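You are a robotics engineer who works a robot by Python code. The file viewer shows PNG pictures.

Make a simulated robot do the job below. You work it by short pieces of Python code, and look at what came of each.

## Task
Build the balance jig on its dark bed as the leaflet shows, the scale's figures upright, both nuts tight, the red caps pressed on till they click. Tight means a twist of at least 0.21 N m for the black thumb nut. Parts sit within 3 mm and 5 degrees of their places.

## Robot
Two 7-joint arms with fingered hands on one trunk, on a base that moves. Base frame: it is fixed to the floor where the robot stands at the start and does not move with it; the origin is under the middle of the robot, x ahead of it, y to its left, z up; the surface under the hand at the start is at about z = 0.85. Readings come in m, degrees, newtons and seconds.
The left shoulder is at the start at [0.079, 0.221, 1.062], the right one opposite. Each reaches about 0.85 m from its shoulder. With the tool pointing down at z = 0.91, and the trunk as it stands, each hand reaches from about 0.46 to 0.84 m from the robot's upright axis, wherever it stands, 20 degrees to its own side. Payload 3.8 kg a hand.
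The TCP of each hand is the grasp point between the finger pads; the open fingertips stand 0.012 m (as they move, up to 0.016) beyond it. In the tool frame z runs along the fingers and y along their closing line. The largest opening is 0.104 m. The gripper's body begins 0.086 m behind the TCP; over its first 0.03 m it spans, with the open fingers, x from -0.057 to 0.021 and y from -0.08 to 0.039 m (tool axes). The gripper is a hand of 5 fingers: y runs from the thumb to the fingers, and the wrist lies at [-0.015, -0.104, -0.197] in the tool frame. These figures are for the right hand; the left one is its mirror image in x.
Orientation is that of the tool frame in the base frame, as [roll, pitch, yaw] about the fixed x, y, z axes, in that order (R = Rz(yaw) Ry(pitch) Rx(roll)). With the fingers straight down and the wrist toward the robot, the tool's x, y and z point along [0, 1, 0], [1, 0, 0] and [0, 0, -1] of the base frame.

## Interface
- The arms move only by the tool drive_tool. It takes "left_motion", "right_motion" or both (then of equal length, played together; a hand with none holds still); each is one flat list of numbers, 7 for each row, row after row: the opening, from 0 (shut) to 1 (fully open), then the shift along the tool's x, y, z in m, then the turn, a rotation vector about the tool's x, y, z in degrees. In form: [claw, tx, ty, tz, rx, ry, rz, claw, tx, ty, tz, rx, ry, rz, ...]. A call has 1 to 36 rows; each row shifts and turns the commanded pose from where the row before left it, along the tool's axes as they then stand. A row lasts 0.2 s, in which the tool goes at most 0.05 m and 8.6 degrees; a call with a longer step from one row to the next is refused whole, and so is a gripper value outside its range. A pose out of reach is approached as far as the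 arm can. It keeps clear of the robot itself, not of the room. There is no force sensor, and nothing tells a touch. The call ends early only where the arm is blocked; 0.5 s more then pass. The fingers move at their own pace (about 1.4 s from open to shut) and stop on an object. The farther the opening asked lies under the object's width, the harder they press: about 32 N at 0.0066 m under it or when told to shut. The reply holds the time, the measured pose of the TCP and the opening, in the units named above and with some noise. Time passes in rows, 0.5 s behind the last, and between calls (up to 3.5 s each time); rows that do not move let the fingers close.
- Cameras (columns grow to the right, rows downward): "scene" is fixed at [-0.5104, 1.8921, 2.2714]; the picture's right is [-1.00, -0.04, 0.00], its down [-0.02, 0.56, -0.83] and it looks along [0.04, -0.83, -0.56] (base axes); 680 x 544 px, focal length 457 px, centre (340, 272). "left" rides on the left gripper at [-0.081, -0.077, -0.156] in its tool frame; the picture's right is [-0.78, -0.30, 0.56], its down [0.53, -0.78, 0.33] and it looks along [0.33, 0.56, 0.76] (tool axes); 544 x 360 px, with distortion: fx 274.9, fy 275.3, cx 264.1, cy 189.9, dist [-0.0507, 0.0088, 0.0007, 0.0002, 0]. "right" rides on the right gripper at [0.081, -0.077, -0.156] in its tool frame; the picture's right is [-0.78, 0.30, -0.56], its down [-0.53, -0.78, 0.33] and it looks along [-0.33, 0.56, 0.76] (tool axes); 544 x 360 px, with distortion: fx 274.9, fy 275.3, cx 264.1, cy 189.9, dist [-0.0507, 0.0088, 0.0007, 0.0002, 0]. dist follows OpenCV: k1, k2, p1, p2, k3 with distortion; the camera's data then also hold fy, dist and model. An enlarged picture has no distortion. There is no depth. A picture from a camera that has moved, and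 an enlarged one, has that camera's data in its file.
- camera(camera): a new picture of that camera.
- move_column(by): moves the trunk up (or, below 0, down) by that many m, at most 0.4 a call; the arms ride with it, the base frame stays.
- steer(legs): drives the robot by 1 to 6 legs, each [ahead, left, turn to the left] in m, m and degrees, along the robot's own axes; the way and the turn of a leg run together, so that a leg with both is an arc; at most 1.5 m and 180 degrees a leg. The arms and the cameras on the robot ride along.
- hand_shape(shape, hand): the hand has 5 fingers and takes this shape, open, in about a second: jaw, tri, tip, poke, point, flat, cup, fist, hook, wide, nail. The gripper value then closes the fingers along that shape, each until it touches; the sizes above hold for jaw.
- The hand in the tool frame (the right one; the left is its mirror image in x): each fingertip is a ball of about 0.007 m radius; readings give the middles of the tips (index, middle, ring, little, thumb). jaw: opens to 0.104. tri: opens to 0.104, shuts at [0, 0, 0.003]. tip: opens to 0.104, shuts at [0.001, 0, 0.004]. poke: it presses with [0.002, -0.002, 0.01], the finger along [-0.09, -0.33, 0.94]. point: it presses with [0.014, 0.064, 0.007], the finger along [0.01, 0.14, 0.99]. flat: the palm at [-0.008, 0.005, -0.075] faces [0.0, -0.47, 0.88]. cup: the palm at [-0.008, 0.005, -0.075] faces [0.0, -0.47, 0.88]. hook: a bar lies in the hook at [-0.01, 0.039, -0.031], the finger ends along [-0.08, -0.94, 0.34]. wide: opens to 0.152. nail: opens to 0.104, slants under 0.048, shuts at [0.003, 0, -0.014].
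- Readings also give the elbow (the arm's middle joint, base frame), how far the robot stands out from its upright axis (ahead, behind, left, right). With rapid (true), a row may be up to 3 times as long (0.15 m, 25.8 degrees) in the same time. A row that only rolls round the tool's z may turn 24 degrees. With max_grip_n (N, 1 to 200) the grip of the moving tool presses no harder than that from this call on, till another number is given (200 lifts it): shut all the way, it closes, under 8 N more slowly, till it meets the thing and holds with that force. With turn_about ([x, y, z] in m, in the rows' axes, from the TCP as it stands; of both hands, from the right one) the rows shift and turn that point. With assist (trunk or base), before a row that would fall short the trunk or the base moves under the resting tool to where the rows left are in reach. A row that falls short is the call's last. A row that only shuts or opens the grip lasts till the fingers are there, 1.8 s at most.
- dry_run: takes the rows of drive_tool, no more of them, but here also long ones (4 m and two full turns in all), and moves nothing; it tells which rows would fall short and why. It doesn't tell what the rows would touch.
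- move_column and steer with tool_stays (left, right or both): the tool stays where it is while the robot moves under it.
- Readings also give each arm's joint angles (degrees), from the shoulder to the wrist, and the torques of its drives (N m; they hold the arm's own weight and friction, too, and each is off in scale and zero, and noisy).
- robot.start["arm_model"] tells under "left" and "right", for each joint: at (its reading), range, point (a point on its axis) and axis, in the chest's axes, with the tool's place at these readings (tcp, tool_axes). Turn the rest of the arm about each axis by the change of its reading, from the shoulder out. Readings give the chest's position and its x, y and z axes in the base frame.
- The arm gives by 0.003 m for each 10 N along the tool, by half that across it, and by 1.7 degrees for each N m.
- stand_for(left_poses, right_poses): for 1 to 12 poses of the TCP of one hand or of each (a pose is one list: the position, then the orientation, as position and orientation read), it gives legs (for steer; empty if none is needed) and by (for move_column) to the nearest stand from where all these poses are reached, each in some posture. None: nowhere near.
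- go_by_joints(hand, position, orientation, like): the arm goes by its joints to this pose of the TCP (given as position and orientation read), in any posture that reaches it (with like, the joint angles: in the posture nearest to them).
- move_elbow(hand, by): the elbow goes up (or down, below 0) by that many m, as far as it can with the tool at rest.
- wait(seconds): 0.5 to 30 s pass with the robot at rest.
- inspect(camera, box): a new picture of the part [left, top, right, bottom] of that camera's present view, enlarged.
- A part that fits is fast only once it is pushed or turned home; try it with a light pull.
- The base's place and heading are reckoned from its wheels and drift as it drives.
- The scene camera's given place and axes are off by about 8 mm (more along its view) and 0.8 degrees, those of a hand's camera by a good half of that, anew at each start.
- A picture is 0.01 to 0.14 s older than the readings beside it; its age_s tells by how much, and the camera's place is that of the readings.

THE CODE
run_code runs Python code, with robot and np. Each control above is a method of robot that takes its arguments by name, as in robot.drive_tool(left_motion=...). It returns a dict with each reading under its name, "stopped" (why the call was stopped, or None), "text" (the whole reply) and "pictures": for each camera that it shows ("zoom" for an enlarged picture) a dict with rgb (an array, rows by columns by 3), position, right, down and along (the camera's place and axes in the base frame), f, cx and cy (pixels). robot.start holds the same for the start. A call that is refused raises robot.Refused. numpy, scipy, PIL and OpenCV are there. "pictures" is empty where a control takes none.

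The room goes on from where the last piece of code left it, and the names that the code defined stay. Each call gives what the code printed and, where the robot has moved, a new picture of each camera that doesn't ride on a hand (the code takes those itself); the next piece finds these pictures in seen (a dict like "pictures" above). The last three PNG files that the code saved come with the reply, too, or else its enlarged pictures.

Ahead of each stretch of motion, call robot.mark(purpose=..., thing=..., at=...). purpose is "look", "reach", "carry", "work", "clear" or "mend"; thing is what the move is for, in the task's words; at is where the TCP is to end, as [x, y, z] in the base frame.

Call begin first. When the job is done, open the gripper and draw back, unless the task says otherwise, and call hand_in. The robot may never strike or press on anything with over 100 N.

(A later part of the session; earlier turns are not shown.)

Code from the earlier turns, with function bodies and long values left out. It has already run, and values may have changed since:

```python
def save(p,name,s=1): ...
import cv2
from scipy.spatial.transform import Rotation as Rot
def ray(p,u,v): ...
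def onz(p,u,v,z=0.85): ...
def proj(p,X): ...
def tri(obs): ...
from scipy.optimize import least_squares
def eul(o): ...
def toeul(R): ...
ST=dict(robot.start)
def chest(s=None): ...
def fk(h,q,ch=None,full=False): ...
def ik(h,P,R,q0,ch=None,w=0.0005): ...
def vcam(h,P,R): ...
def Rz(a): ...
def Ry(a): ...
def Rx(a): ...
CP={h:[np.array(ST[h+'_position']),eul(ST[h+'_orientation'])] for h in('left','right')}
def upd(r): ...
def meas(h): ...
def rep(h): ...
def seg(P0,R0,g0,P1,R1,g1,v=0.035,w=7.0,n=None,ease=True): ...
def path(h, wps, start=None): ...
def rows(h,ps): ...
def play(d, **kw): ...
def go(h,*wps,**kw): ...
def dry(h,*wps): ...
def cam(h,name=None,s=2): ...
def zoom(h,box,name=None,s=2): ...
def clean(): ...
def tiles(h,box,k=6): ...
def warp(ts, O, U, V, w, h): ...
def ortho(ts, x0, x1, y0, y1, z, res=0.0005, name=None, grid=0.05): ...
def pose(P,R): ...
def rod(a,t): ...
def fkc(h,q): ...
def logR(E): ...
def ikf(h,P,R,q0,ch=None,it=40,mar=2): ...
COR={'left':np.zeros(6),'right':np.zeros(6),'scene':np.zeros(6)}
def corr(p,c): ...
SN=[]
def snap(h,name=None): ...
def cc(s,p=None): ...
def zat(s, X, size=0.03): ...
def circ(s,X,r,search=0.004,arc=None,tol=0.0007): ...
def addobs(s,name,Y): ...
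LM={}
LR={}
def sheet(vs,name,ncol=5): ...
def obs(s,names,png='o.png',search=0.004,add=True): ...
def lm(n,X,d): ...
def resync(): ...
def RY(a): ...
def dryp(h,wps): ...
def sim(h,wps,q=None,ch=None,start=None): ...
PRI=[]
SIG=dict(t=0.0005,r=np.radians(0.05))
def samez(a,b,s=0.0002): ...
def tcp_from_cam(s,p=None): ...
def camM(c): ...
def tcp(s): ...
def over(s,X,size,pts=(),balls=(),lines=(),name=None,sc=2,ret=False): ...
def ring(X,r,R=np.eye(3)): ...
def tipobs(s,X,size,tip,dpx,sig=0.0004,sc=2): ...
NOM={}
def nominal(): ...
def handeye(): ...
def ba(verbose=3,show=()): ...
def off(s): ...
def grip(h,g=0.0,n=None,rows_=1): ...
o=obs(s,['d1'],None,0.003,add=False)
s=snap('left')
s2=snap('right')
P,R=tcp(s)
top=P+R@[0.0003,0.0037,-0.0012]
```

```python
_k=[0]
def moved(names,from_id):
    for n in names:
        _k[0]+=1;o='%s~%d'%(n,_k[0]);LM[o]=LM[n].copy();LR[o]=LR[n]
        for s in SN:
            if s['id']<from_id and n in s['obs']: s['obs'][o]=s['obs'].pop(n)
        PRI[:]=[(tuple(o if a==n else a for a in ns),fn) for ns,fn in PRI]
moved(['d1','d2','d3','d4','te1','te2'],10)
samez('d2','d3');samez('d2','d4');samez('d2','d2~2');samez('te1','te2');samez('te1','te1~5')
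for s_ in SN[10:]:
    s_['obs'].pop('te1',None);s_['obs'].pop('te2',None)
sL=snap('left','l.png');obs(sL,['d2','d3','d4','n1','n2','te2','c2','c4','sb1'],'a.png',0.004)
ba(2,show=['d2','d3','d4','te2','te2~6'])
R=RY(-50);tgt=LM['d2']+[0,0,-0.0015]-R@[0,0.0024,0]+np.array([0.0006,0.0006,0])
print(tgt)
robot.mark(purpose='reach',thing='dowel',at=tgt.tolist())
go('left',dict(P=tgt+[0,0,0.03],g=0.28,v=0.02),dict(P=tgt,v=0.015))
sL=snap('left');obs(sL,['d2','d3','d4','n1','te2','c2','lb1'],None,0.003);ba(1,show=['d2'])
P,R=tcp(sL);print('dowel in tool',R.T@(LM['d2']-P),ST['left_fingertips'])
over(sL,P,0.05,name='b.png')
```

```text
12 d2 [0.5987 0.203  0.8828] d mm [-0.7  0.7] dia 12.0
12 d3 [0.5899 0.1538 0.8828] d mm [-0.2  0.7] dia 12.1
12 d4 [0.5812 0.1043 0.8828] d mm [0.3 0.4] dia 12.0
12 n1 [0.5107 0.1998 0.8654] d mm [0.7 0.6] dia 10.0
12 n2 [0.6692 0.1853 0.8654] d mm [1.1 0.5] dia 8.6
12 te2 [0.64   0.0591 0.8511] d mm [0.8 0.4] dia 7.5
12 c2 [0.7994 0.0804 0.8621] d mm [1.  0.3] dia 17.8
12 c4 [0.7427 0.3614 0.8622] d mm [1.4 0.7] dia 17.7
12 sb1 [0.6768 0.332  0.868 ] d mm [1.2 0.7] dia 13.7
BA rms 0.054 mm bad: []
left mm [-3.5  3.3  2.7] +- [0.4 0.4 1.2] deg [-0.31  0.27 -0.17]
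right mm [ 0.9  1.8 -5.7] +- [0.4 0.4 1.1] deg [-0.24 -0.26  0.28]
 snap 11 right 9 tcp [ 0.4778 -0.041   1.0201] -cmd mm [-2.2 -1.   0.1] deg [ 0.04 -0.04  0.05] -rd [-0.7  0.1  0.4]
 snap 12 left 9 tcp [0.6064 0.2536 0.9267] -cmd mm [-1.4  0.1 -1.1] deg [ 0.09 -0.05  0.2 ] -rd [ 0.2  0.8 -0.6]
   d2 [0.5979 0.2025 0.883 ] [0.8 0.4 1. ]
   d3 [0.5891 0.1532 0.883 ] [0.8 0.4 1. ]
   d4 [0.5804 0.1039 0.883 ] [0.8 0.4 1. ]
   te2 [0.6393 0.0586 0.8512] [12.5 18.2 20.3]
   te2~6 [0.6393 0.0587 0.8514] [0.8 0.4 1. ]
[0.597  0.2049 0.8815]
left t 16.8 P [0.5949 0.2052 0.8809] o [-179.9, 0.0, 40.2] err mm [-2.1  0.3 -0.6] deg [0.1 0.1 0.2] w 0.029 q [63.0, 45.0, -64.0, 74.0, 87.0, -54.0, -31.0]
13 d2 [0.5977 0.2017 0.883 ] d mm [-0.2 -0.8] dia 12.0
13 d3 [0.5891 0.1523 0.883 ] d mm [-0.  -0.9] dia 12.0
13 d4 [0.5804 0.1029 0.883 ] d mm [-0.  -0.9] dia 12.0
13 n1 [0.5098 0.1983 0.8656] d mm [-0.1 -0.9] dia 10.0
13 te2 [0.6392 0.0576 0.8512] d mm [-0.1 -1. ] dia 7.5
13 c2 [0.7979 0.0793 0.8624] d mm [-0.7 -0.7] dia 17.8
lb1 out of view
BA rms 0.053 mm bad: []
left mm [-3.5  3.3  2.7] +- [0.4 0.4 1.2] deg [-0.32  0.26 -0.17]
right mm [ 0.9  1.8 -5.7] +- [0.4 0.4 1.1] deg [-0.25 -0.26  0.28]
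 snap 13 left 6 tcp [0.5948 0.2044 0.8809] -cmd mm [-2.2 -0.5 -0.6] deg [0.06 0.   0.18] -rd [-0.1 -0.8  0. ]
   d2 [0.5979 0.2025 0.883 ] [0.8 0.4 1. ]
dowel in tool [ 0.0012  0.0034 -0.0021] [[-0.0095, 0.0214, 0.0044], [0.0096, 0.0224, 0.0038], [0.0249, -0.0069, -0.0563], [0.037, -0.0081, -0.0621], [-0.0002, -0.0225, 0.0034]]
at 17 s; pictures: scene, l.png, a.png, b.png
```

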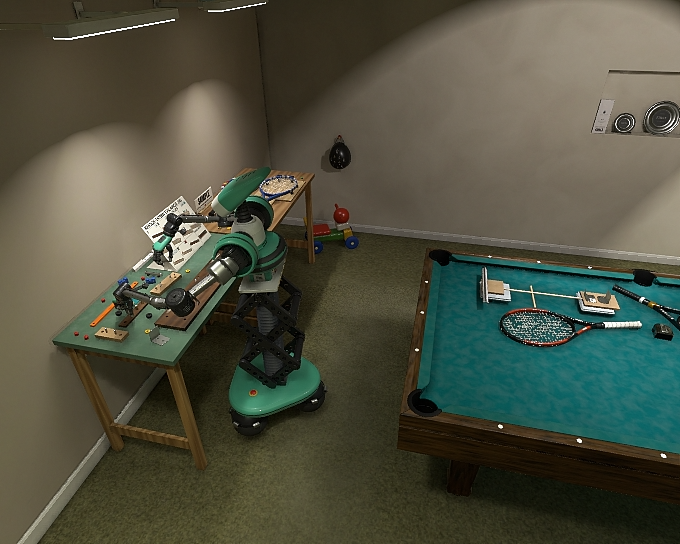

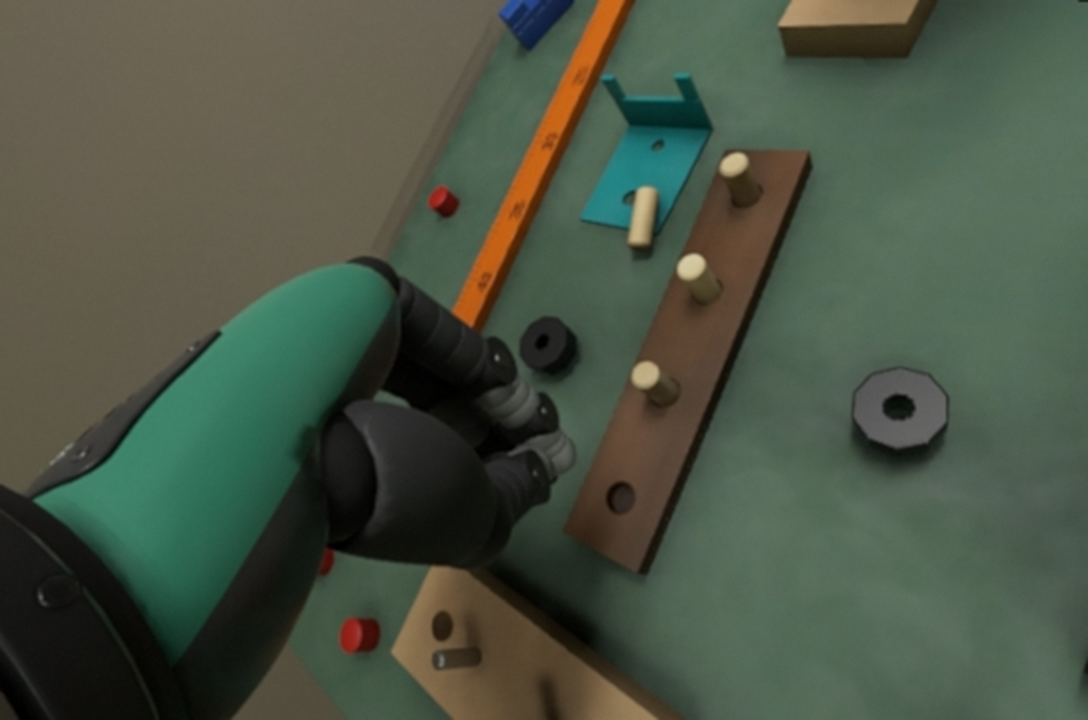

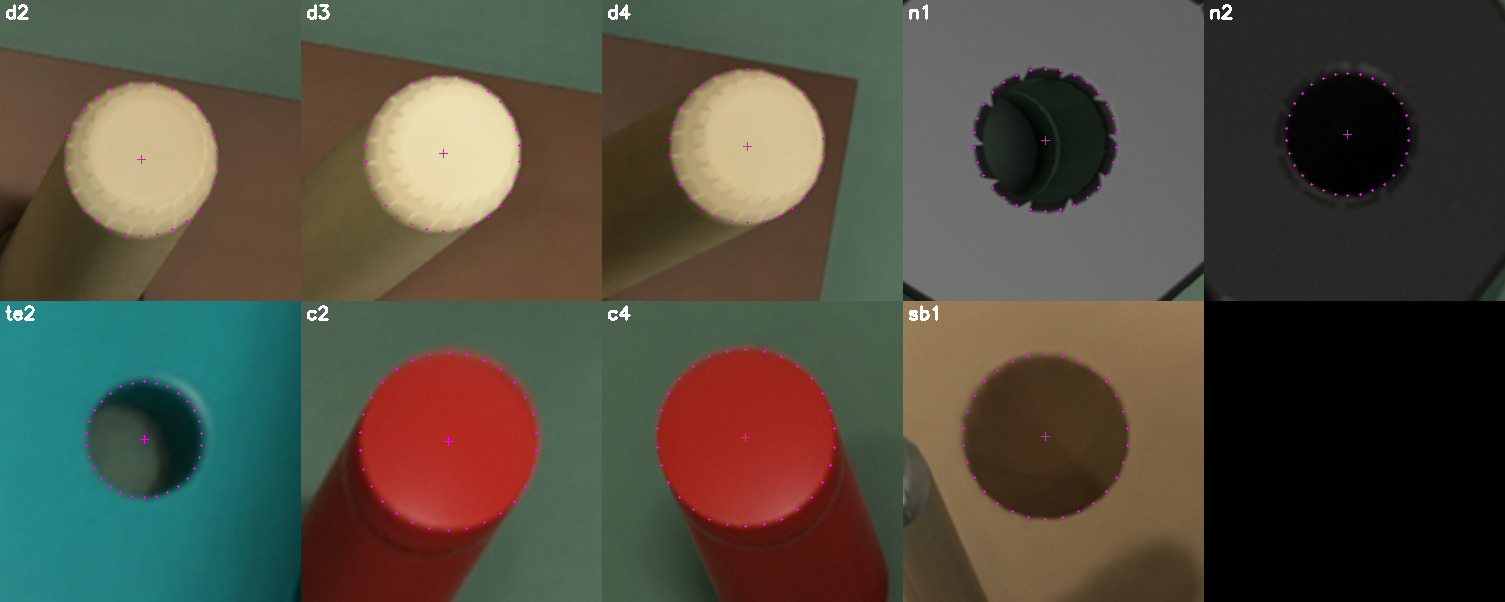

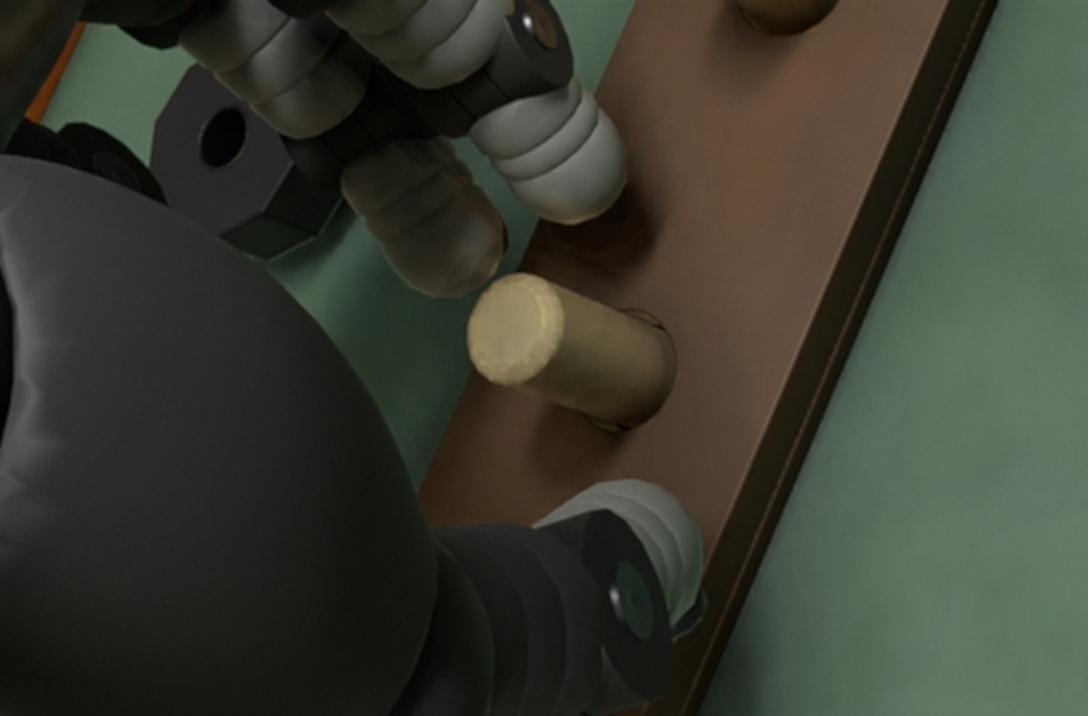

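```python
d=R@[0.0012,0.0010,0]
go('left',dict(d=d,g=0.17,n=2),dict(g=0.062,n=4),dict(n=2),max_grip_n=6);print(ST['left_fingertips'])
s=snap('left');obs(s,['d3','d4','n1','te2','c2'],None,0.003);ba(1)
P,R=tcp(s);o=obs(s,['d2'],None,0.003,add=False);print(R.T@(o['d2']-P))
over(s,P,0.05,lines=[ring(LM['d2'],.006),ring(LM['d2']-[0,0,.023],.006)],name='b.png')
s2=snap('right');obs(s2,['d3','d4','n1','lb1','lb2','y1','hA','sb2'],None,0.003);ba(1)
over(s2,P,0.05,lines=[ring(LM['d2'],.006),ring(LM['d2']-[0,0,.023],.006)],name='c.png')
```

```text
left t 20.7 P [0.5981 0.2046 0.8825] o [-179.9, 0.0, 40.2] err mm [-0.4 -0.3  1. ] deg [0.1 0.1 0.2] w 0.0109 q [63.0, 44.0, -64.0, 73.0, 87.0, -54.0, -32.0]
[[-0.0088, 0.012, 0.0024], [0.0089, 0.0113, 0.0028], [0.0257, -0.0046, -0.0649], [0.037, -0.0055, -0.0704], [-0.0001, -0.0089, 0.0014]]
14 d3 [0.5899 0.1534 0.883 ] d mm [0.7 0.1] dia 12.1
14 d4 [0.5811 0.1037 0.8831] d mm [ 0.7 -0.2] dia 12.1
14 n1 [0.51   0.1996 0.8657] d mm [0.  0.4] dia 10.1
14 te2 [0.6403 0.0583 0.8513] d mm [ 0.9 -0.3] dia 7.6
14 c2 [0.8005 0.08   0.8623] d mm [ 1.9 -0. ] dia 17.9
BA rms 0.053 mm bad: []
left mm [-3.4  3.3  2.8] +- [0.4 0.4 1.2] deg [-0.31  0.26 -0.16]
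right mm [ 0.9  1.8 -5.7] +- [0.4 0.4 1.1] deg [-0.25 -0.26  0.28]
 snap 14 left 5 tcp [0.5974 0.2046 0.8815] -cmd mm [-1.2 -0.3 -0.1] deg [0.07 0.01 0.19] -rd [-0.7  0.  -1. ]
14 d2 [0.6003 0.2017 0.8831] d mm [ 2.4 -0.8] dia 11.9
[ 0.0003  0.0041 -0.0017]
15 d3 [0.588  0.1534 0.8831] d mm [-1.2  0.1] dia 12.1
15 d4 [0.5794 0.1041 0.8832] d mm [-1.1  0.2] dia 12.1
15 n1 [0.509  0.1994 0.8657] d mm [-1.   0.1] dia 8.7
15 lb1 [ 0.5558 -0.0176  0.8684] d mm [-0.8  0.3] dia 13.7
15 lb2 [ 0.4898 -0.1231  0.8684] d mm [-0.7  0.3] dia 13.7
15 y1 [0.4738 0.3079 0.8566] d mm [-1.1 -0. ] dia 22.0
15 hA [0.4124 0.2148 0.8705] d mm [-0.9  0.1] dia 12.7
15 sb2 [0.5805 0.3505 0.8683] d mm [-1.3 -0.1] dia 13.6
BA rms 0.052 mm bad: []
left mm [-3.4  3.3  2.8] +- [0.3 0.4 1.2] deg [-0.31  0.26 -0.16]
right mm [ 0.9  1.8 -5.7] +- [0.4 0.4 1.1] deg [-0.25 -0.25  0.29]
 snap 15 right 8 tcp [ 0.4779 -0.0409  1.0201] -cmd mm [-2.1 -0.9  0.1] deg [ 0.03 -0.03  0.04] -rd [-0.7  0.2  0.4]
at 21 s; pictures: scene, b.png, c.png
```

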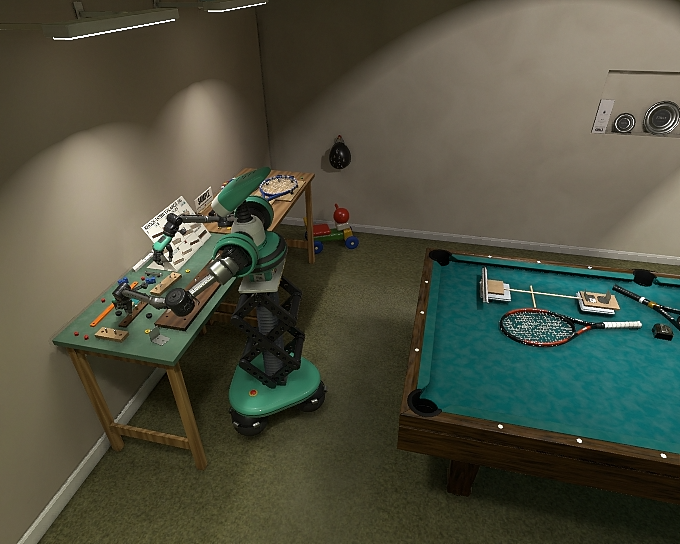

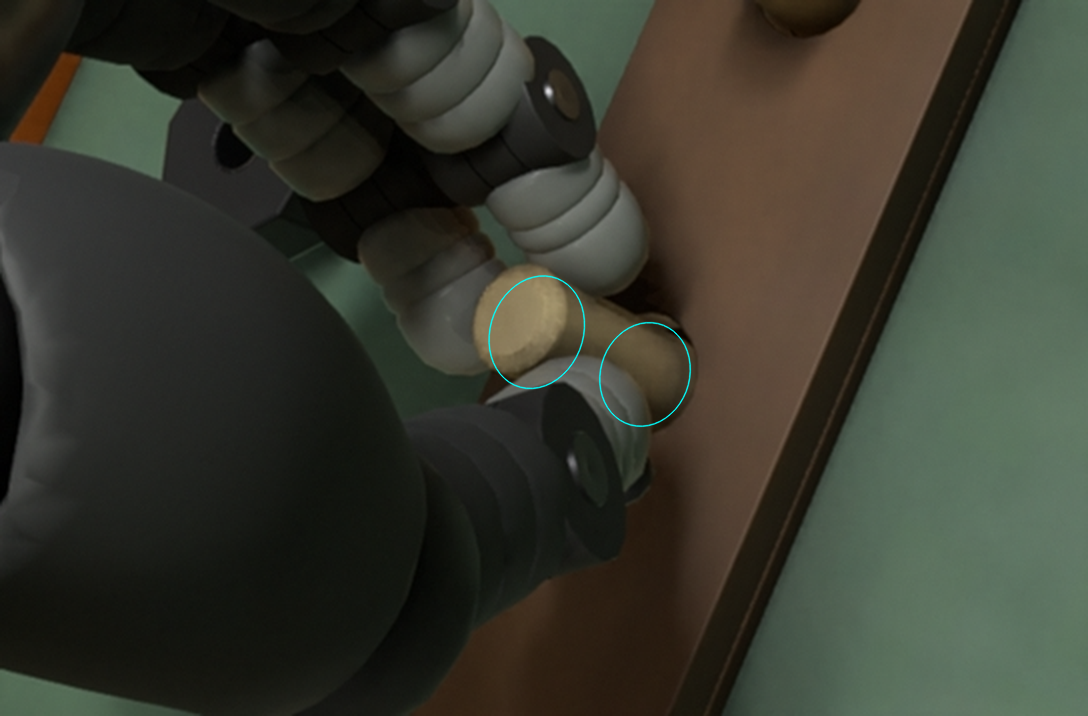

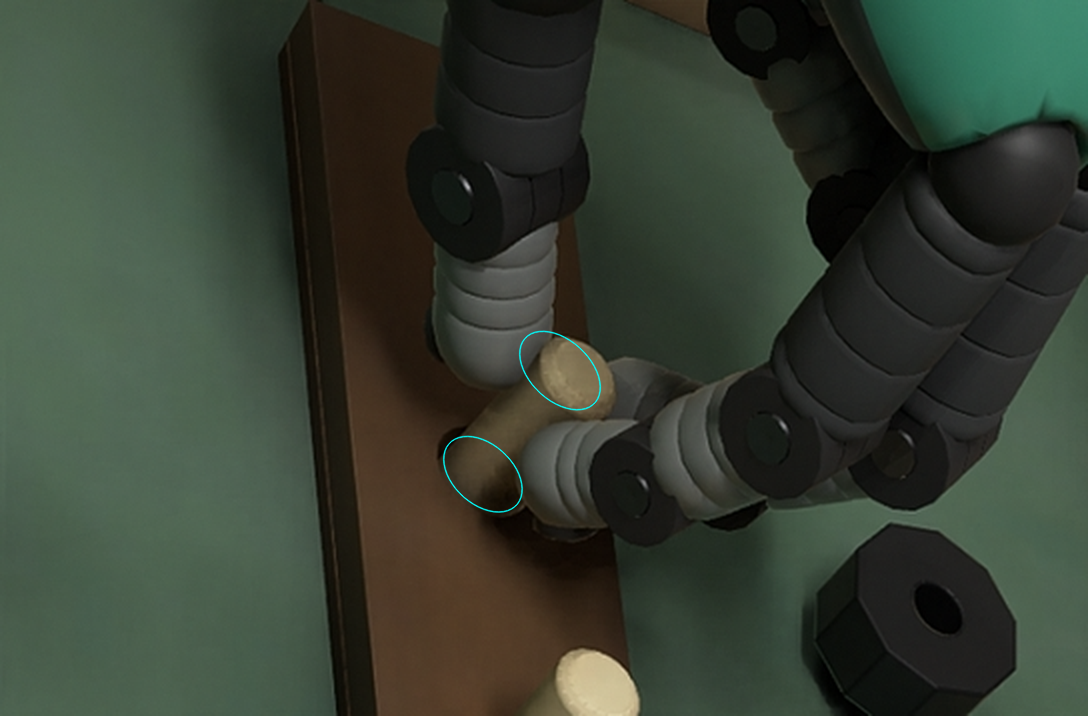

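```python
robot.mark(purpose='carry',thing='dowel',at=[0.413,0.215,0.885])
Rt=RY(-50)@Rx(-4)
go('left',dict(d=R@[0,-0.0016,0]+[0,0,0.001],R=Rt,n=2),dict(d=[0,0,0.016],v=0.006),dict(d=[0,0,0.022],v=0.012));print(ST['left_fingertips'])
s=snap('left');obs(s,['d3','d4','n1','n2','te2','c2'],None,0.003)
s2=snap('right');obs(s2,['d3','d4','n1','lb1','lb2','y1','hA','sb2'],None,0.003);ba(2)
P,R=tcp(s);top=P+R@[0.0003,0.0041,-0.0017]
over(s,P,0.05,lines=[ring(top,.006),ring(top-[0,0,.03],.006)],name='b.png')
over(s2,P,0.05,lines=[ring(top,.006),ring(top-[0,0,.03],.006)],name='c.png')
```

```text
left t 22.6 P [0.5971 0.2053 0.9227] o [175.9, 0.1, 40.3] err mm [-0.4 -0.9  2.2] deg [-0.1  0.   0.3] w 0.0104 q [63.0, 48.0, -61.0, 78.0, 89.0, -54.0, -31.0]
[[-0.0082, 0.0122, 0.0046], [0.0089, 0.0113, 0.0028], [0.025, -0.005, -0.0637], [0.0362, -0.0062, -0.0681], [-0.0001, -0.0089, 0.0014]]
16 d3 [0.5907 0.1534 0.8831] d mm [1.5 0.2] dia 12.1
16 d4 [0.5818 0.1039 0.8831] d mm [1.4 0. ] dia 12.2
16 n1 [0.5109 0.1997 0.8657] d mm [0.9 0.4] dia 10.0
16 n2 [0.6651 0.1837 0.8657] d mm [-3.1 -1.2] dia 7.3
16 te2 [0.641  0.0584 0.8513] d mm [ 1.6 -0.1] dia 7.6
16 c2 [0.801  0.0802 0.8624] d mm [2.4 0.1] dia 17.8
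17 d3 [0.5881 0.1533 0.8831] d mm [-1.1  0. ] dia 12.1
17 d4 [0.5793 0.104  0.8831] d mm [-1.1  0.1] dia 12.1
17 n1 [0.509  0.1992 0.8657] d mm [-1. -0.] dia 8.7
17 lb1 [ 0.5557 -0.0177  0.8684] d mm [-0.9  0.2] dia 13.7
17 lb2 [ 0.4898 -0.1233  0.8684] d mm [-0.7  0.2] dia 13.7
17 y1 [0.4738 0.3077 0.8566] d mm [-1.2 -0.2] dia 22.0
17 hA [0.4124 0.2147 0.8705] d mm [-1. -0.] dia 12.7
17 sb2 [0.5804 0.3503 0.8683] d mm [-1.4 -0.3] dia 13.6
BA rms 0.316 mm bad: [(16, 'n2', 3.96)]
left mm [-3.4  3.3  2.8] +- [0.3 0.4 1.1] deg [-0.31  0.26 -0.15]
right mm [ 0.9  1.7 -5.8] +- [0.4 0.4 1.1] deg [-0.26 -0.25  0.3 ]
 snap 16 left 6 tcp [0.5972 0.2059 0.9214] -cmd mm [-0.3 -0.3  0.9] deg [-0.06  0.01  0.22] -rd [ 0.1  0.6 -1.3]
 snap 17 right 8 tcp [ 0.4779 -0.0409  1.0202] -cmd mm [-2.1 -0.9  0.2] deg [ 0.04 -0.04  0.04] -rd [-0.6  0.2  0.5]
at 23 s; pictures: scene, b.png, c.png
```

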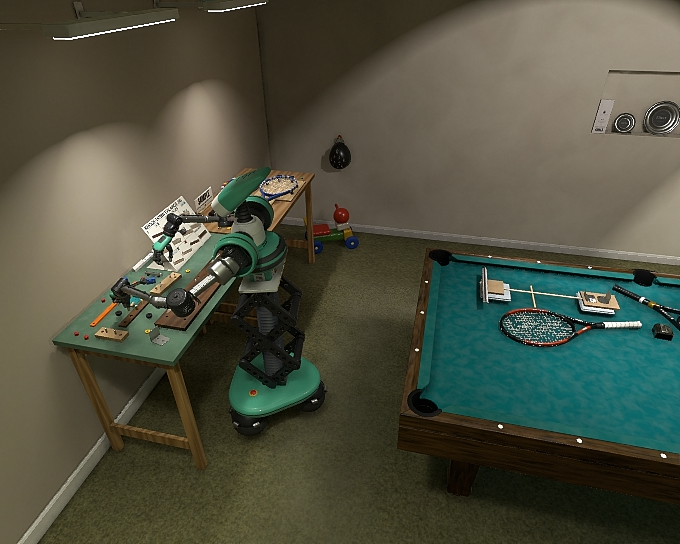

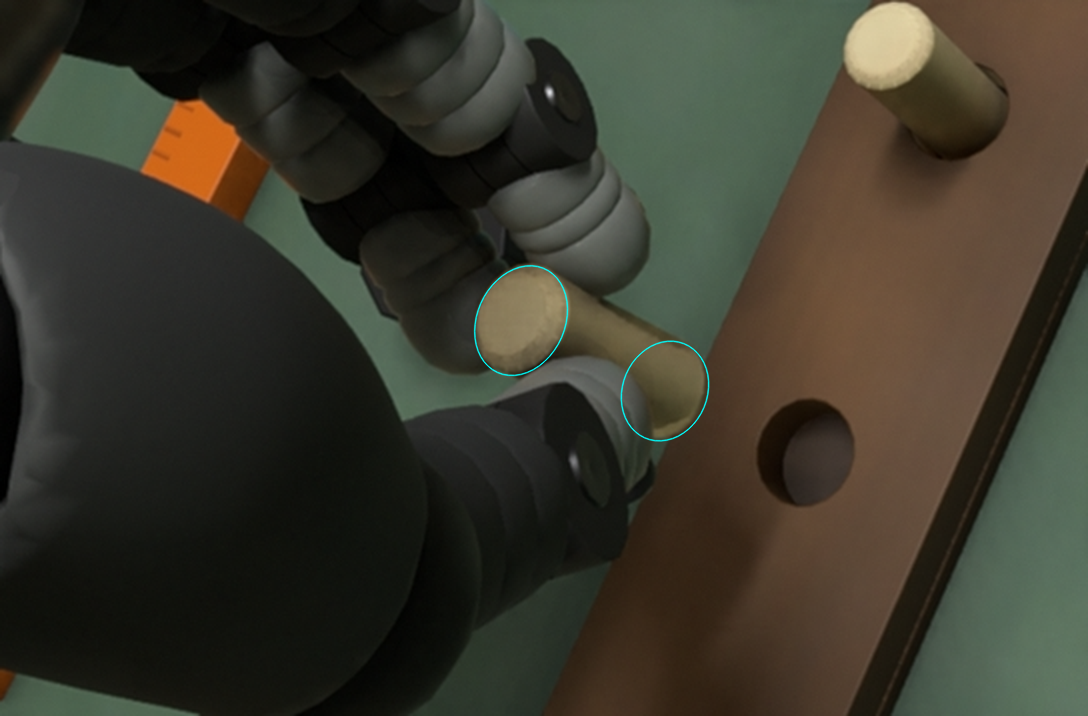

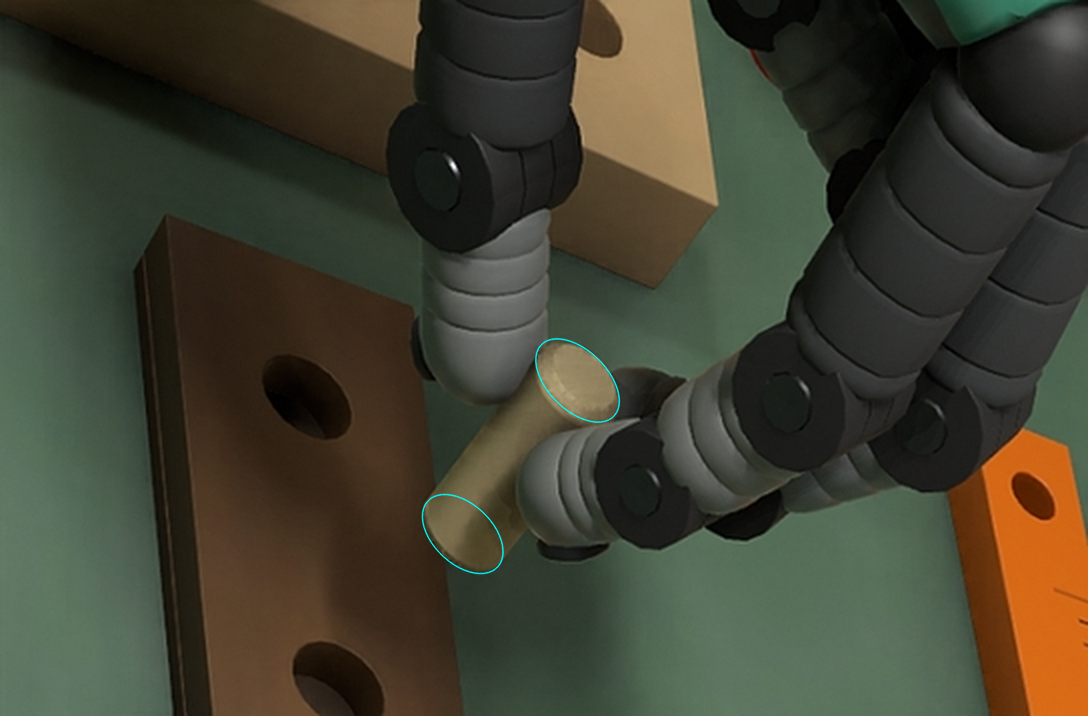

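```python
SN[16]['obs'].pop('n2')
STATIC=['d3','d4','n1','n2','te2','c1','c2','c3','c4','sb1','sb2','sc1','sc2','lb1','lb2','y1','hA','hB','st1','st2']
MASKR=np.zeros((360,544),np.uint8)
cv2.fillPoly(MASKR,[np.array([(250,205),(280,150),(340,128),(544,225),(544,360),(380,360),(380,300),(300,310),(240,290),(238,250)],np.int32)],1)
def pnp(s):
    names=[n for n in s['obs'] if n not in NEW]
    if not names: return {}
    L=np.array([LM[n] for n in names]);ob=np.array([s['obs'][n] for n in names]);c0=corr(s['p'],COR[s['h']]);M0=camM(c0);P0=c0['position']
    D0=np.zeros(6)
    if s['h']!='scene':
        pn,Rn=NOM[s['h']];P,R=s['rd'];Mg=Rot.from_matrix(camM(s['p'])).as_matrix();D0=0.5*np.r_[Mg.T@(P+R@pn-s['p']['position']),Rot.from_matrix(Mg.T@R@Rn).as_rotvec()]
    def e(d):
        c=(L-P0-M0@d[:3])@(M0@Rot.from_rotvec(d[3:]).as_matrix());return (c[:,:2]/c[:,2:]-ob)*c[:,2:]
    def f(d):
        r=e(d)/0.0001;r=r/np.sqrt(1+(r**2).sum(1,keepdims=True)/9)**0.8
        return np.r_[r.ravel(),(d-D0)[:3]/SIG['t'],(d-D0)[3:]/SIG['r']]
    def f0(d): return np.r_[(e(d)/0.0004).ravel(),(d-D0)[:3]/SIG['t'],(d-D0)[3:]/SIG['r']]
    d=least_squares(f0,D0,x_scale=1e-3,loss='soft_l1').x
    s['d']=least_squares(f,d,x_scale=1e-3).x
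    return dict(zip(names,np.linalg.norm(e(s['d']),axis=1)))
NEW=set()
def look(h,extra=(),png=None,nmax=9,skip=(),quiet=False):
    s=snap(h);c=cc(s);cand=[]
    for n in STATIC:
        if n in skip or n in extra: continue
        dep=(LM[n]-c['position'])@c['along']
        if dep<0.05: continue
        q=(LM[n]-c['position']);
        if np.hypot(q@c['right'],q@c['down'])/dep>1.3: continue
        u,v=proj(c,LM[n])[0]
        if not(12<u<532 and 12<v<348): continue
        if MASKR[int(v),int(u if h=='right' else 528-u) if 0<=528-u or h=='right' else 0]: continue
        el=-(q[2])/np.linalg.norm(q)
        if el>0.45: cand.append((np.linalg.norm(q),n))
    vs=[]
    for n in list(extra)+[n for _,n in sorted(cand)[:nmax]]:
        r=circ(s,LM[n],LR[n],0.003)
        if r is None: continue
        cv2.putText(r[2],n,(5,18),0,0.6,(255,255,255),2);vs.append(r[2])
        if abs(r[1]-LR[n])<0.0007: addobs(s,n,r[0])
    res=pnp(s);bad=[n for n in res if res[n]>0.0004]
    for n in bad: s['obs'].pop(n)
    if bad: res=pnp(s)
    P,R=tcp(s)
    if not quiet: print('snap',s['id'],h,'used',{n:round(float(v)*1000,2) for n,v in res.items()},'dropped',bad,'\n   tcp',P,'-cmd mm',((P-s['cmd'][0])*1000).round(1),'deg',Rot.from_matrix(R@s['cmd'][1].T).as_rotvec(degrees=True).round(2),'-rd',((P-s['rd'][0])*1000).round(1))
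    if png: sheet(vs,png)
    return s
LR['n1']=0.00485
P,R=tcp(s);HT=np.array([0.0003,0.0041,-0.0017]);HB=HT+R.T@[0.0002,-0.0001,-0.0293];print(HB)
tgt=LM['hA']+[0,0,0.006]-Rt@HB+[0.001,0.0004,0]
go('left',dict(P=tgt+[0.012,0,0.018],v=0.035),dict(P=tgt,v=0.01))
s=look('left',png='a.png');s2=look('right',skip=['hA'])
P,R=tcp(s);print('bottom-hole',P+R@HB-LM['hA'])
ln=[ring(P+R@HT,.006),ring(P+R@HB,.006),ring(LM['hA'],.0065)]
over(s,P+R@HB,0.04,lines=ln,name='b.png');over(s2,P+R@HB,0.04,lines=ln,name='c.png')
```

```text
[0.0004 0.0022 0.0275]
left t 24.7 P [0.4115 0.2181 0.9048] o [175.9, 0.1, 40.3] err mm [0.2 0.  0.9] deg [-0.1  0.   0.3] w 0.0084 q [47.0, 82.0, -63.0, 122.0, 83.0, -36.0, -14.0]
snap 18 left used {'hB': 0.01, 'y1': 0.01, 'd4': 0.01} dropped ['hA', 'te2'] 
   tcp [0.41   0.2186 0.9035] -cmd mm [-1.4  0.5 -0.4] deg [-0.14  0.09  0.26] -rd [-1.5  0.5 -1.3]
snap 19 right used {'lb2': 0.06, 'd4': 0.04, 'd3': 0.08, 'n1': 0.05, 'n2': 0.04, 'sb2': 0.01, 'sb1': 0.08, 'sc1': 0.03} dropped ['y1'] 
   tcp [ 0.4777 -0.0403  1.0205] -cmd mm [-2.3 -0.3  0.5] deg [ 0.04 -0.03  0.05] -rd [-2.1  0.1  0.5]
bottom-hole [-0.0004  0.0008  0.0056]
at 25 s; pictures: scene, a.png, b.png, c.png
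```

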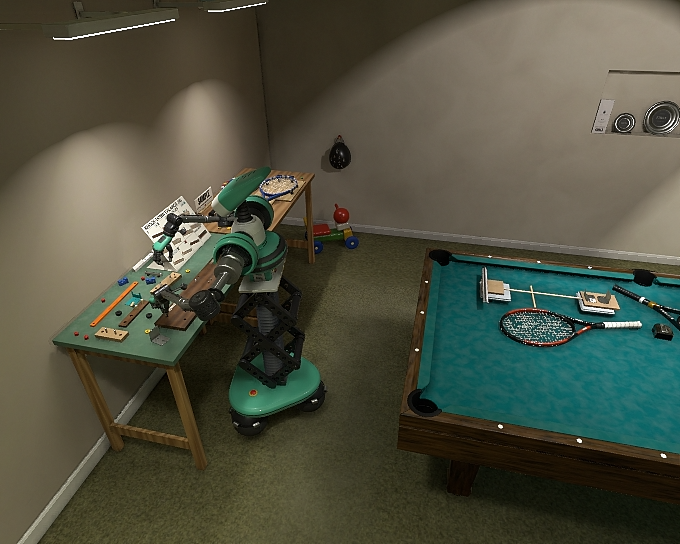

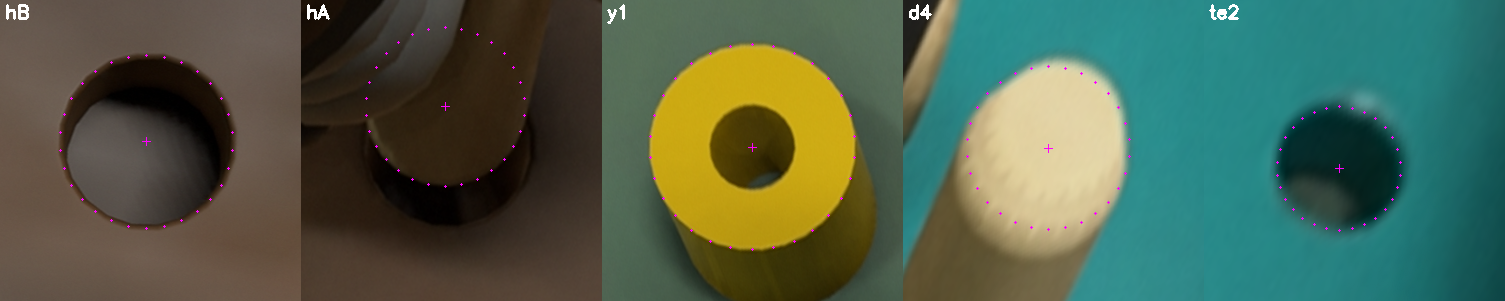

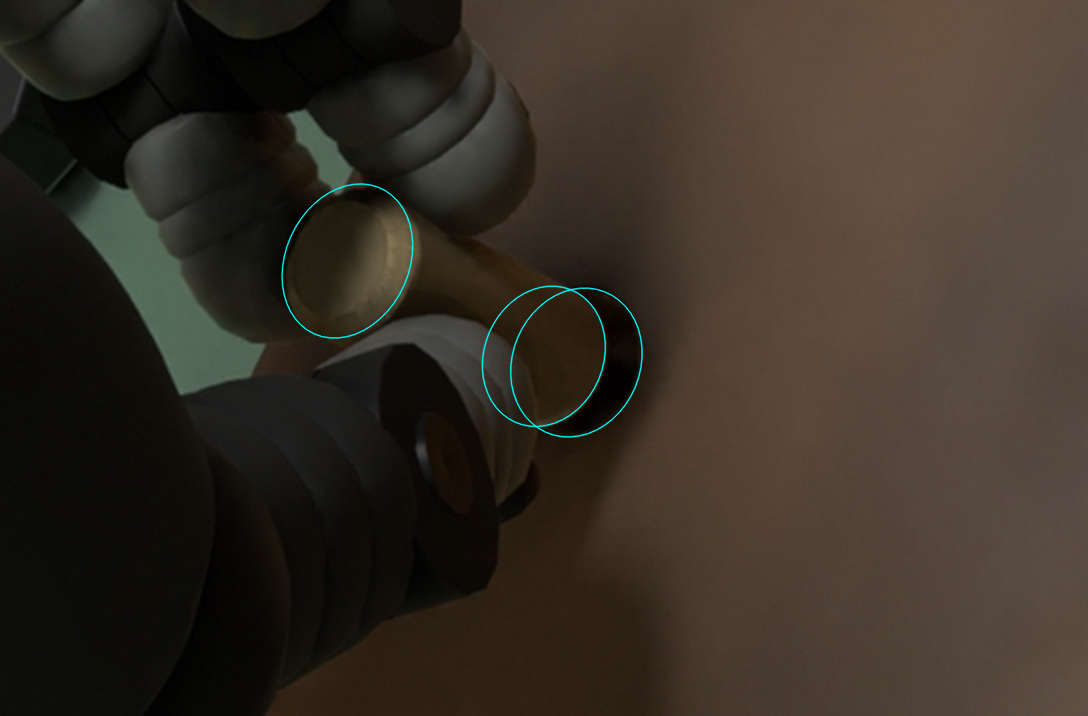

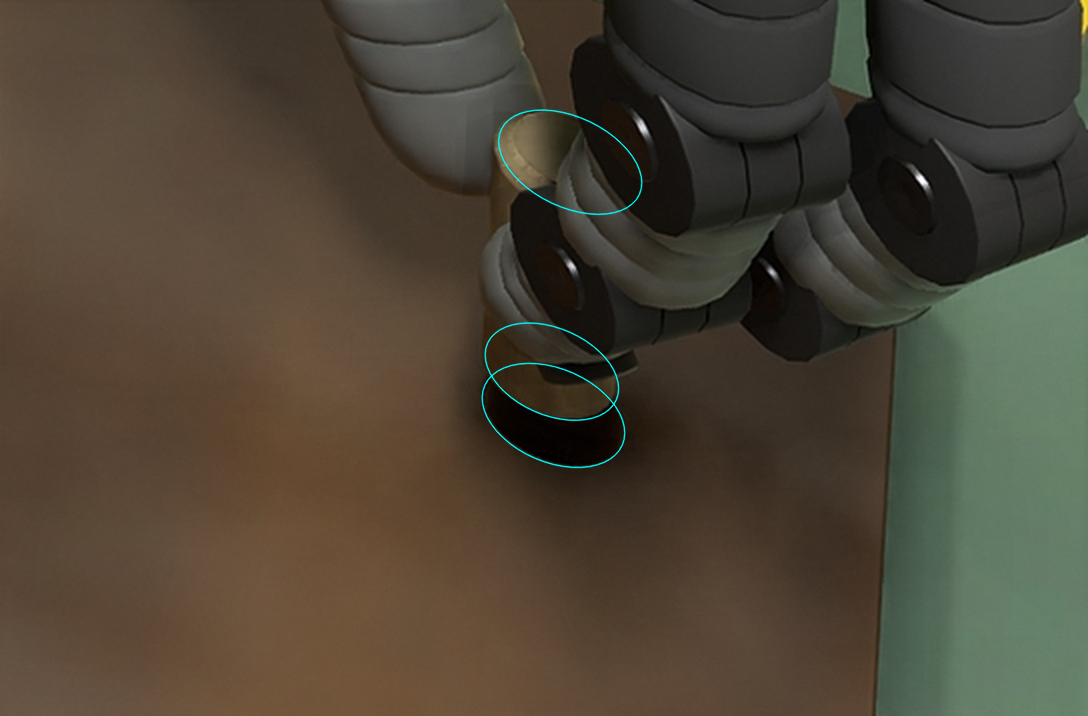

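```python
robot.mark(purpose='work',thing='dowel',at=[0.411,0.218,0.884])
go('left',dict(d=[0.0004,-0.0008,-0.002],n=1),dict(d=[0,0,-0.015],v=0.003));print(ST['left_fingertips'],ST['left_joint torques'])
s=look('left',skip=['hA','d4','te2']);s2=look('right',skip=['hA','y1'],quiet=True)
P,R=tcp(s);print('bottom-hole',P+R@HB-LM['hA'])
ln=[ring(P+R@HT,.006),ring(LM['hA'],.0065)]
over(s,P+R@HB,0.04,lines=ln,name='b.png');over(s2,P+R@HB,0.04,lines=ln,name='c.png')
```

```text
left t 26.4 P [0.4119 0.2174 0.8871] o [175.9, 0.1, 40.3] err mm [0.2 0.1 0.2] deg [-0.1  0.   0.3] w 0.0073 q [46.0, 80.0, -64.0, 121.0, 82.0, -35.0, -14.0]
[[-0.0084, 0.0118, 0.0043], [0.0089, 0.0113, 0.0028], [0.0254, -0.0053, -0.0624], [0.0365, -0.007, -0.0675], [-0.0014, -0.0087, 0.0036]] [8.18, 6.13, 7.32, 2.04, -0.01, 0.85, 0.05]
snap 20 left used {'hB': 0.01, 'y1': 0.01} dropped [] 
   tcp [0.4111 0.2177 0.8867] -cmd mm [-0.6  0.4 -0.3] deg [-0.09  0.05  0.26] -rd [-0.8  0.3 -0.4]
bottom-hole [ 0.0007 -0.     -0.0113]
at 26 s; pictures: scene, b.png, c.png
```

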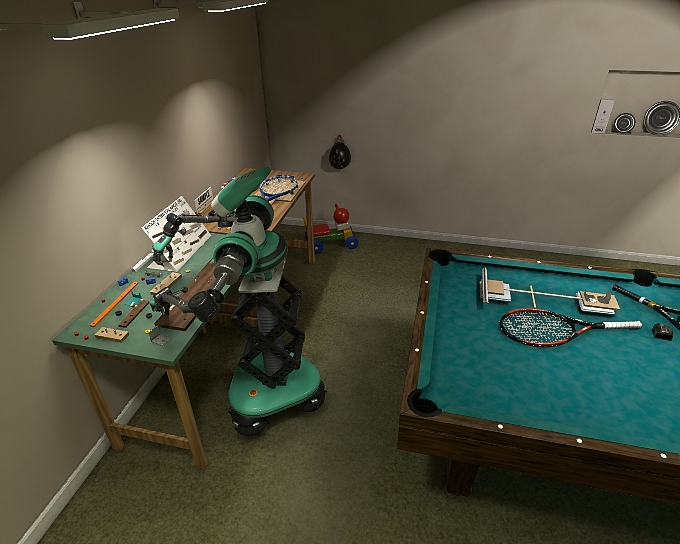

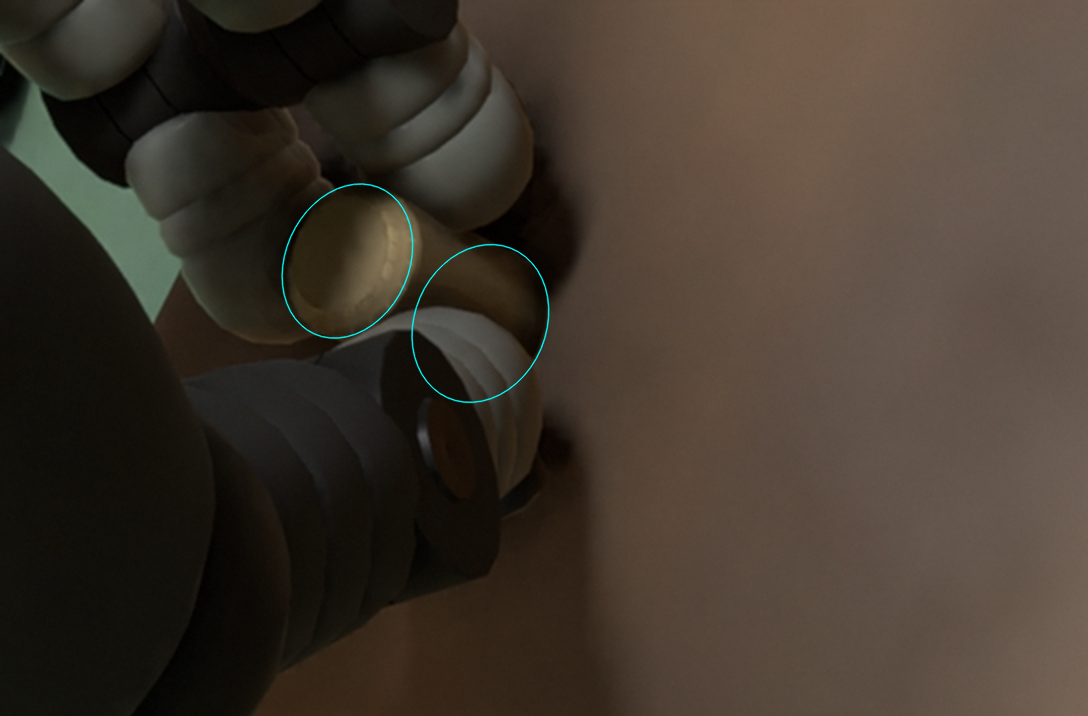

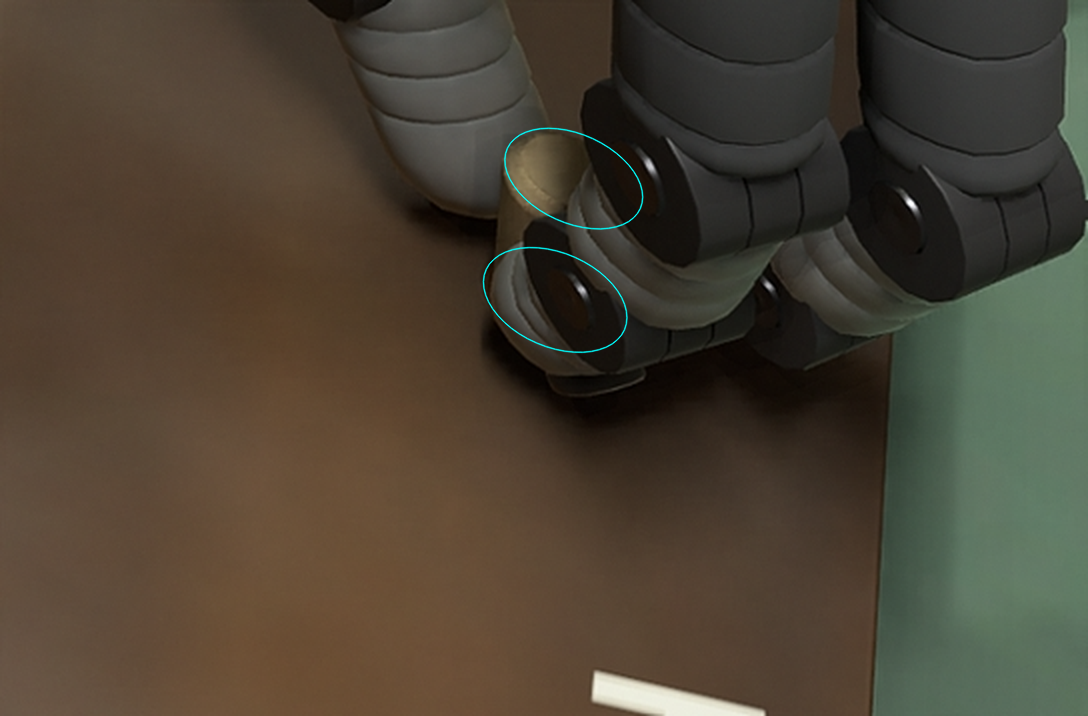

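```python
go('left',dict(d=[-0.0004,0,-0.004],v=0.002));print(ST['left_fingertips'],ST['left_joint torques'])
s=look('left',skip=['hA','d4','te2'])
P,R=tcp(s);print('bottom-hole',P+R@HB-LM['hA'])
ln=[ring(P+R@HT,.006),ring(LM['hA'],.0065)]
over(s,P+R@HB,0.04,lines=ln,name='b.png')
def along_ray(s,Y,xy):
    # height at which the ray through Y passes over xy
    c=cc(s);o=c['position'];d=Y-o;t=(np.array(xy[:2])-o[:2])@d[:2]/(d[:2]@d[:2]);Q=o+t*d;return Q[2],np.linalg.norm(Q[:2]-xy[:2])
Y,rad,v=circ(s,P+R@HT,0.006,0.003);print(R.T@(Y-P),rad,along_ray(s,Y,LM['hA']));sheet([v],'a.png')
```

```text
left t 27.5 P [0.4116 0.2176 0.8833] o [175.9, 0.1, 40.3] err mm [0.3 0.3 0.4] deg [-0.1  0.   0.3] w 0.0088 q [46.0, 80.0, -64.0, 121.0, 81.0, -35.0, -14.0]
[[-0.0097, 0.012, 0.0043], [0.0089, 0.0113, 0.0028], [0.0252, -0.0058, -0.0601], [0.0365, -0.0064, -0.0664], [0.0002, -0.0094, 0.0015]] [7.03, 5.62, 6.07, 1.6, -0.09, 0.52, 0.05]
snap 22 left used {'hB': 0.02, 'y1': 0.02} dropped [] 
   tcp [0.4107 0.2176 0.8844] -cmd mm [-0.6  0.3  1.5] deg [-0.14 -0.02  0.26] -rd [-0.9  0.   1.1]
bottom-hole [ 0.0004 -0.0001 -0.0135]
[ 0.0005  0.0049 -0.0016] 0.00603769266419576 (np.float64(0.8875835920788666), np.float64(0.0002973807836562421))
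at 27 s; pictures: scene, b.png, a.png
```

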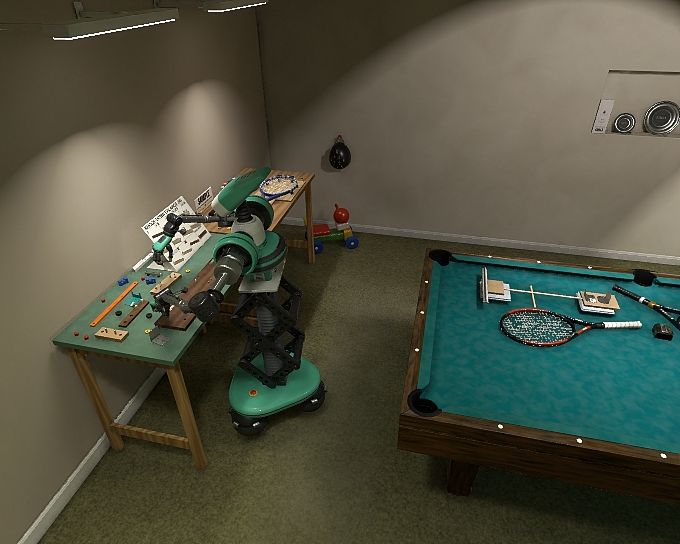

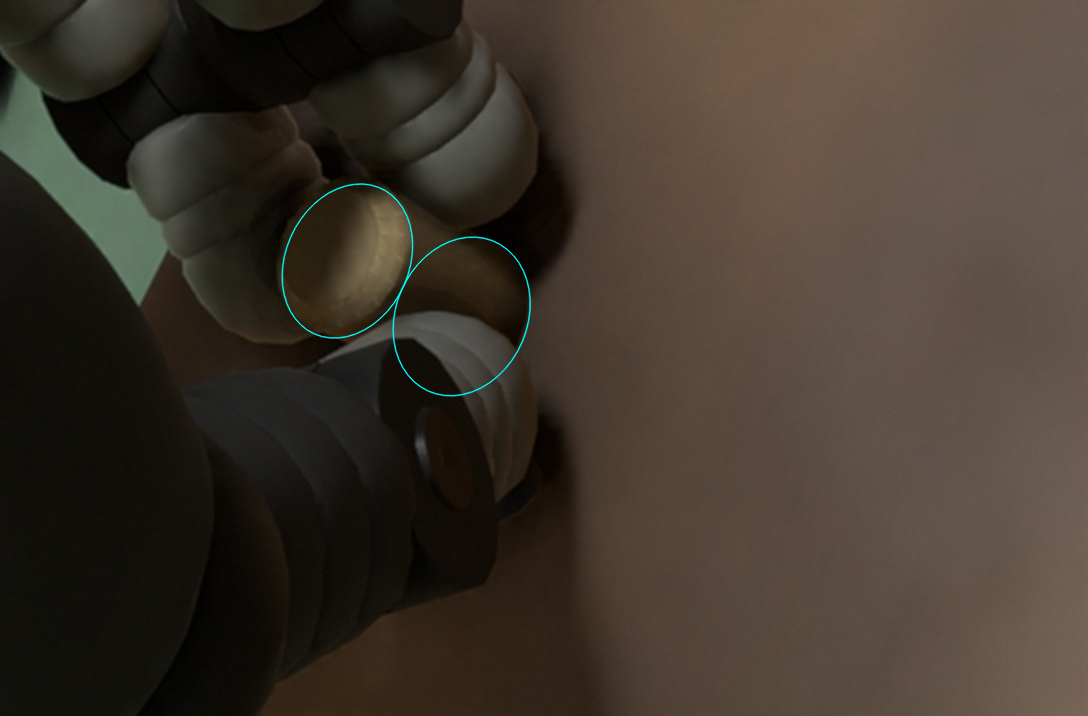

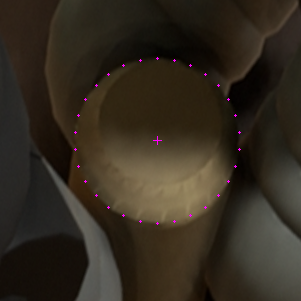

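```python
def force(h,t0,q=None):
    c,C=chest();p,r,pts,ax=fkc(h,np.radians(ST[h+'_joint angles']));J=(C@np.cross(ax,p-pts).T)
    w=np.array([1,1,1,1,2.5,2.5,2.5]);dt=np.array(ST[h+'_joint torques'])-t0
    return np.linalg.lstsq(J.T*w[:,None],dt*w,rcond=None)[0]
o_=np.array([0.0006,-0.0003,0])
TH=np.array([0,-0.0165,0.003])
ptop=np.array([*LM['hA'][:2],0.8885])
Pp=ptop+[0,0,0.0077]-Rt@TH+o_
go('left',dict(g=0.18,n=2),dict(P=[*CP['left'][0][:2],Pp[2]+0.004],n=2),dict(P=Pp+[0,0,0.002],n=2))
t0=np.array(ST['left_joint torques']);print(ST['left_fingertips'])
s=look('left',skip=['hA','d4','te2']);s2=look('right',skip=['hA','y1'],quiet=True)
P,R=tcp(s);ln=[ring(ptop-[0,0,.0013],.006),ring(LM['hA'],.0065)]
over(s,ptop,0.04,lines=ln,balls=[(P+R@TH,.0077)],name='b.png');over(s2,ptop,0.04,lines=ln,balls=[(P+R@TH,.0077)],name='c.png')
```

```text
left t 29.6 P [0.4233 0.2022 0.9017] o [176.0, 0.1, 40.3] err mm [-1.1  0.2 -0.6] deg [-0.1  0.1  0.3] w 0.0208 q [48.0, 77.0, -62.0, 121.0, 80.0, -39.0, -11.0]
[[-0.0095, 0.0161, 0.0034], [0.0086, 0.0164, 0.0036], [0.0255, -0.0071, -0.0547], [0.0355, -0.0077, -0.0616], [0.0, -0.0172, 0.0034]]
snap 23 left used {'hB': 0.01, 'lb1': 0.01} dropped [] 
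   tcp [0.4227 0.2022 0.9023] -cmd mm [-1.7  0.2 -0. ] deg [-0.08  0.09  0.26] -rd [-0.6 -0.   0.6]
at 30 s; pictures: scene, b.png, c.png
```

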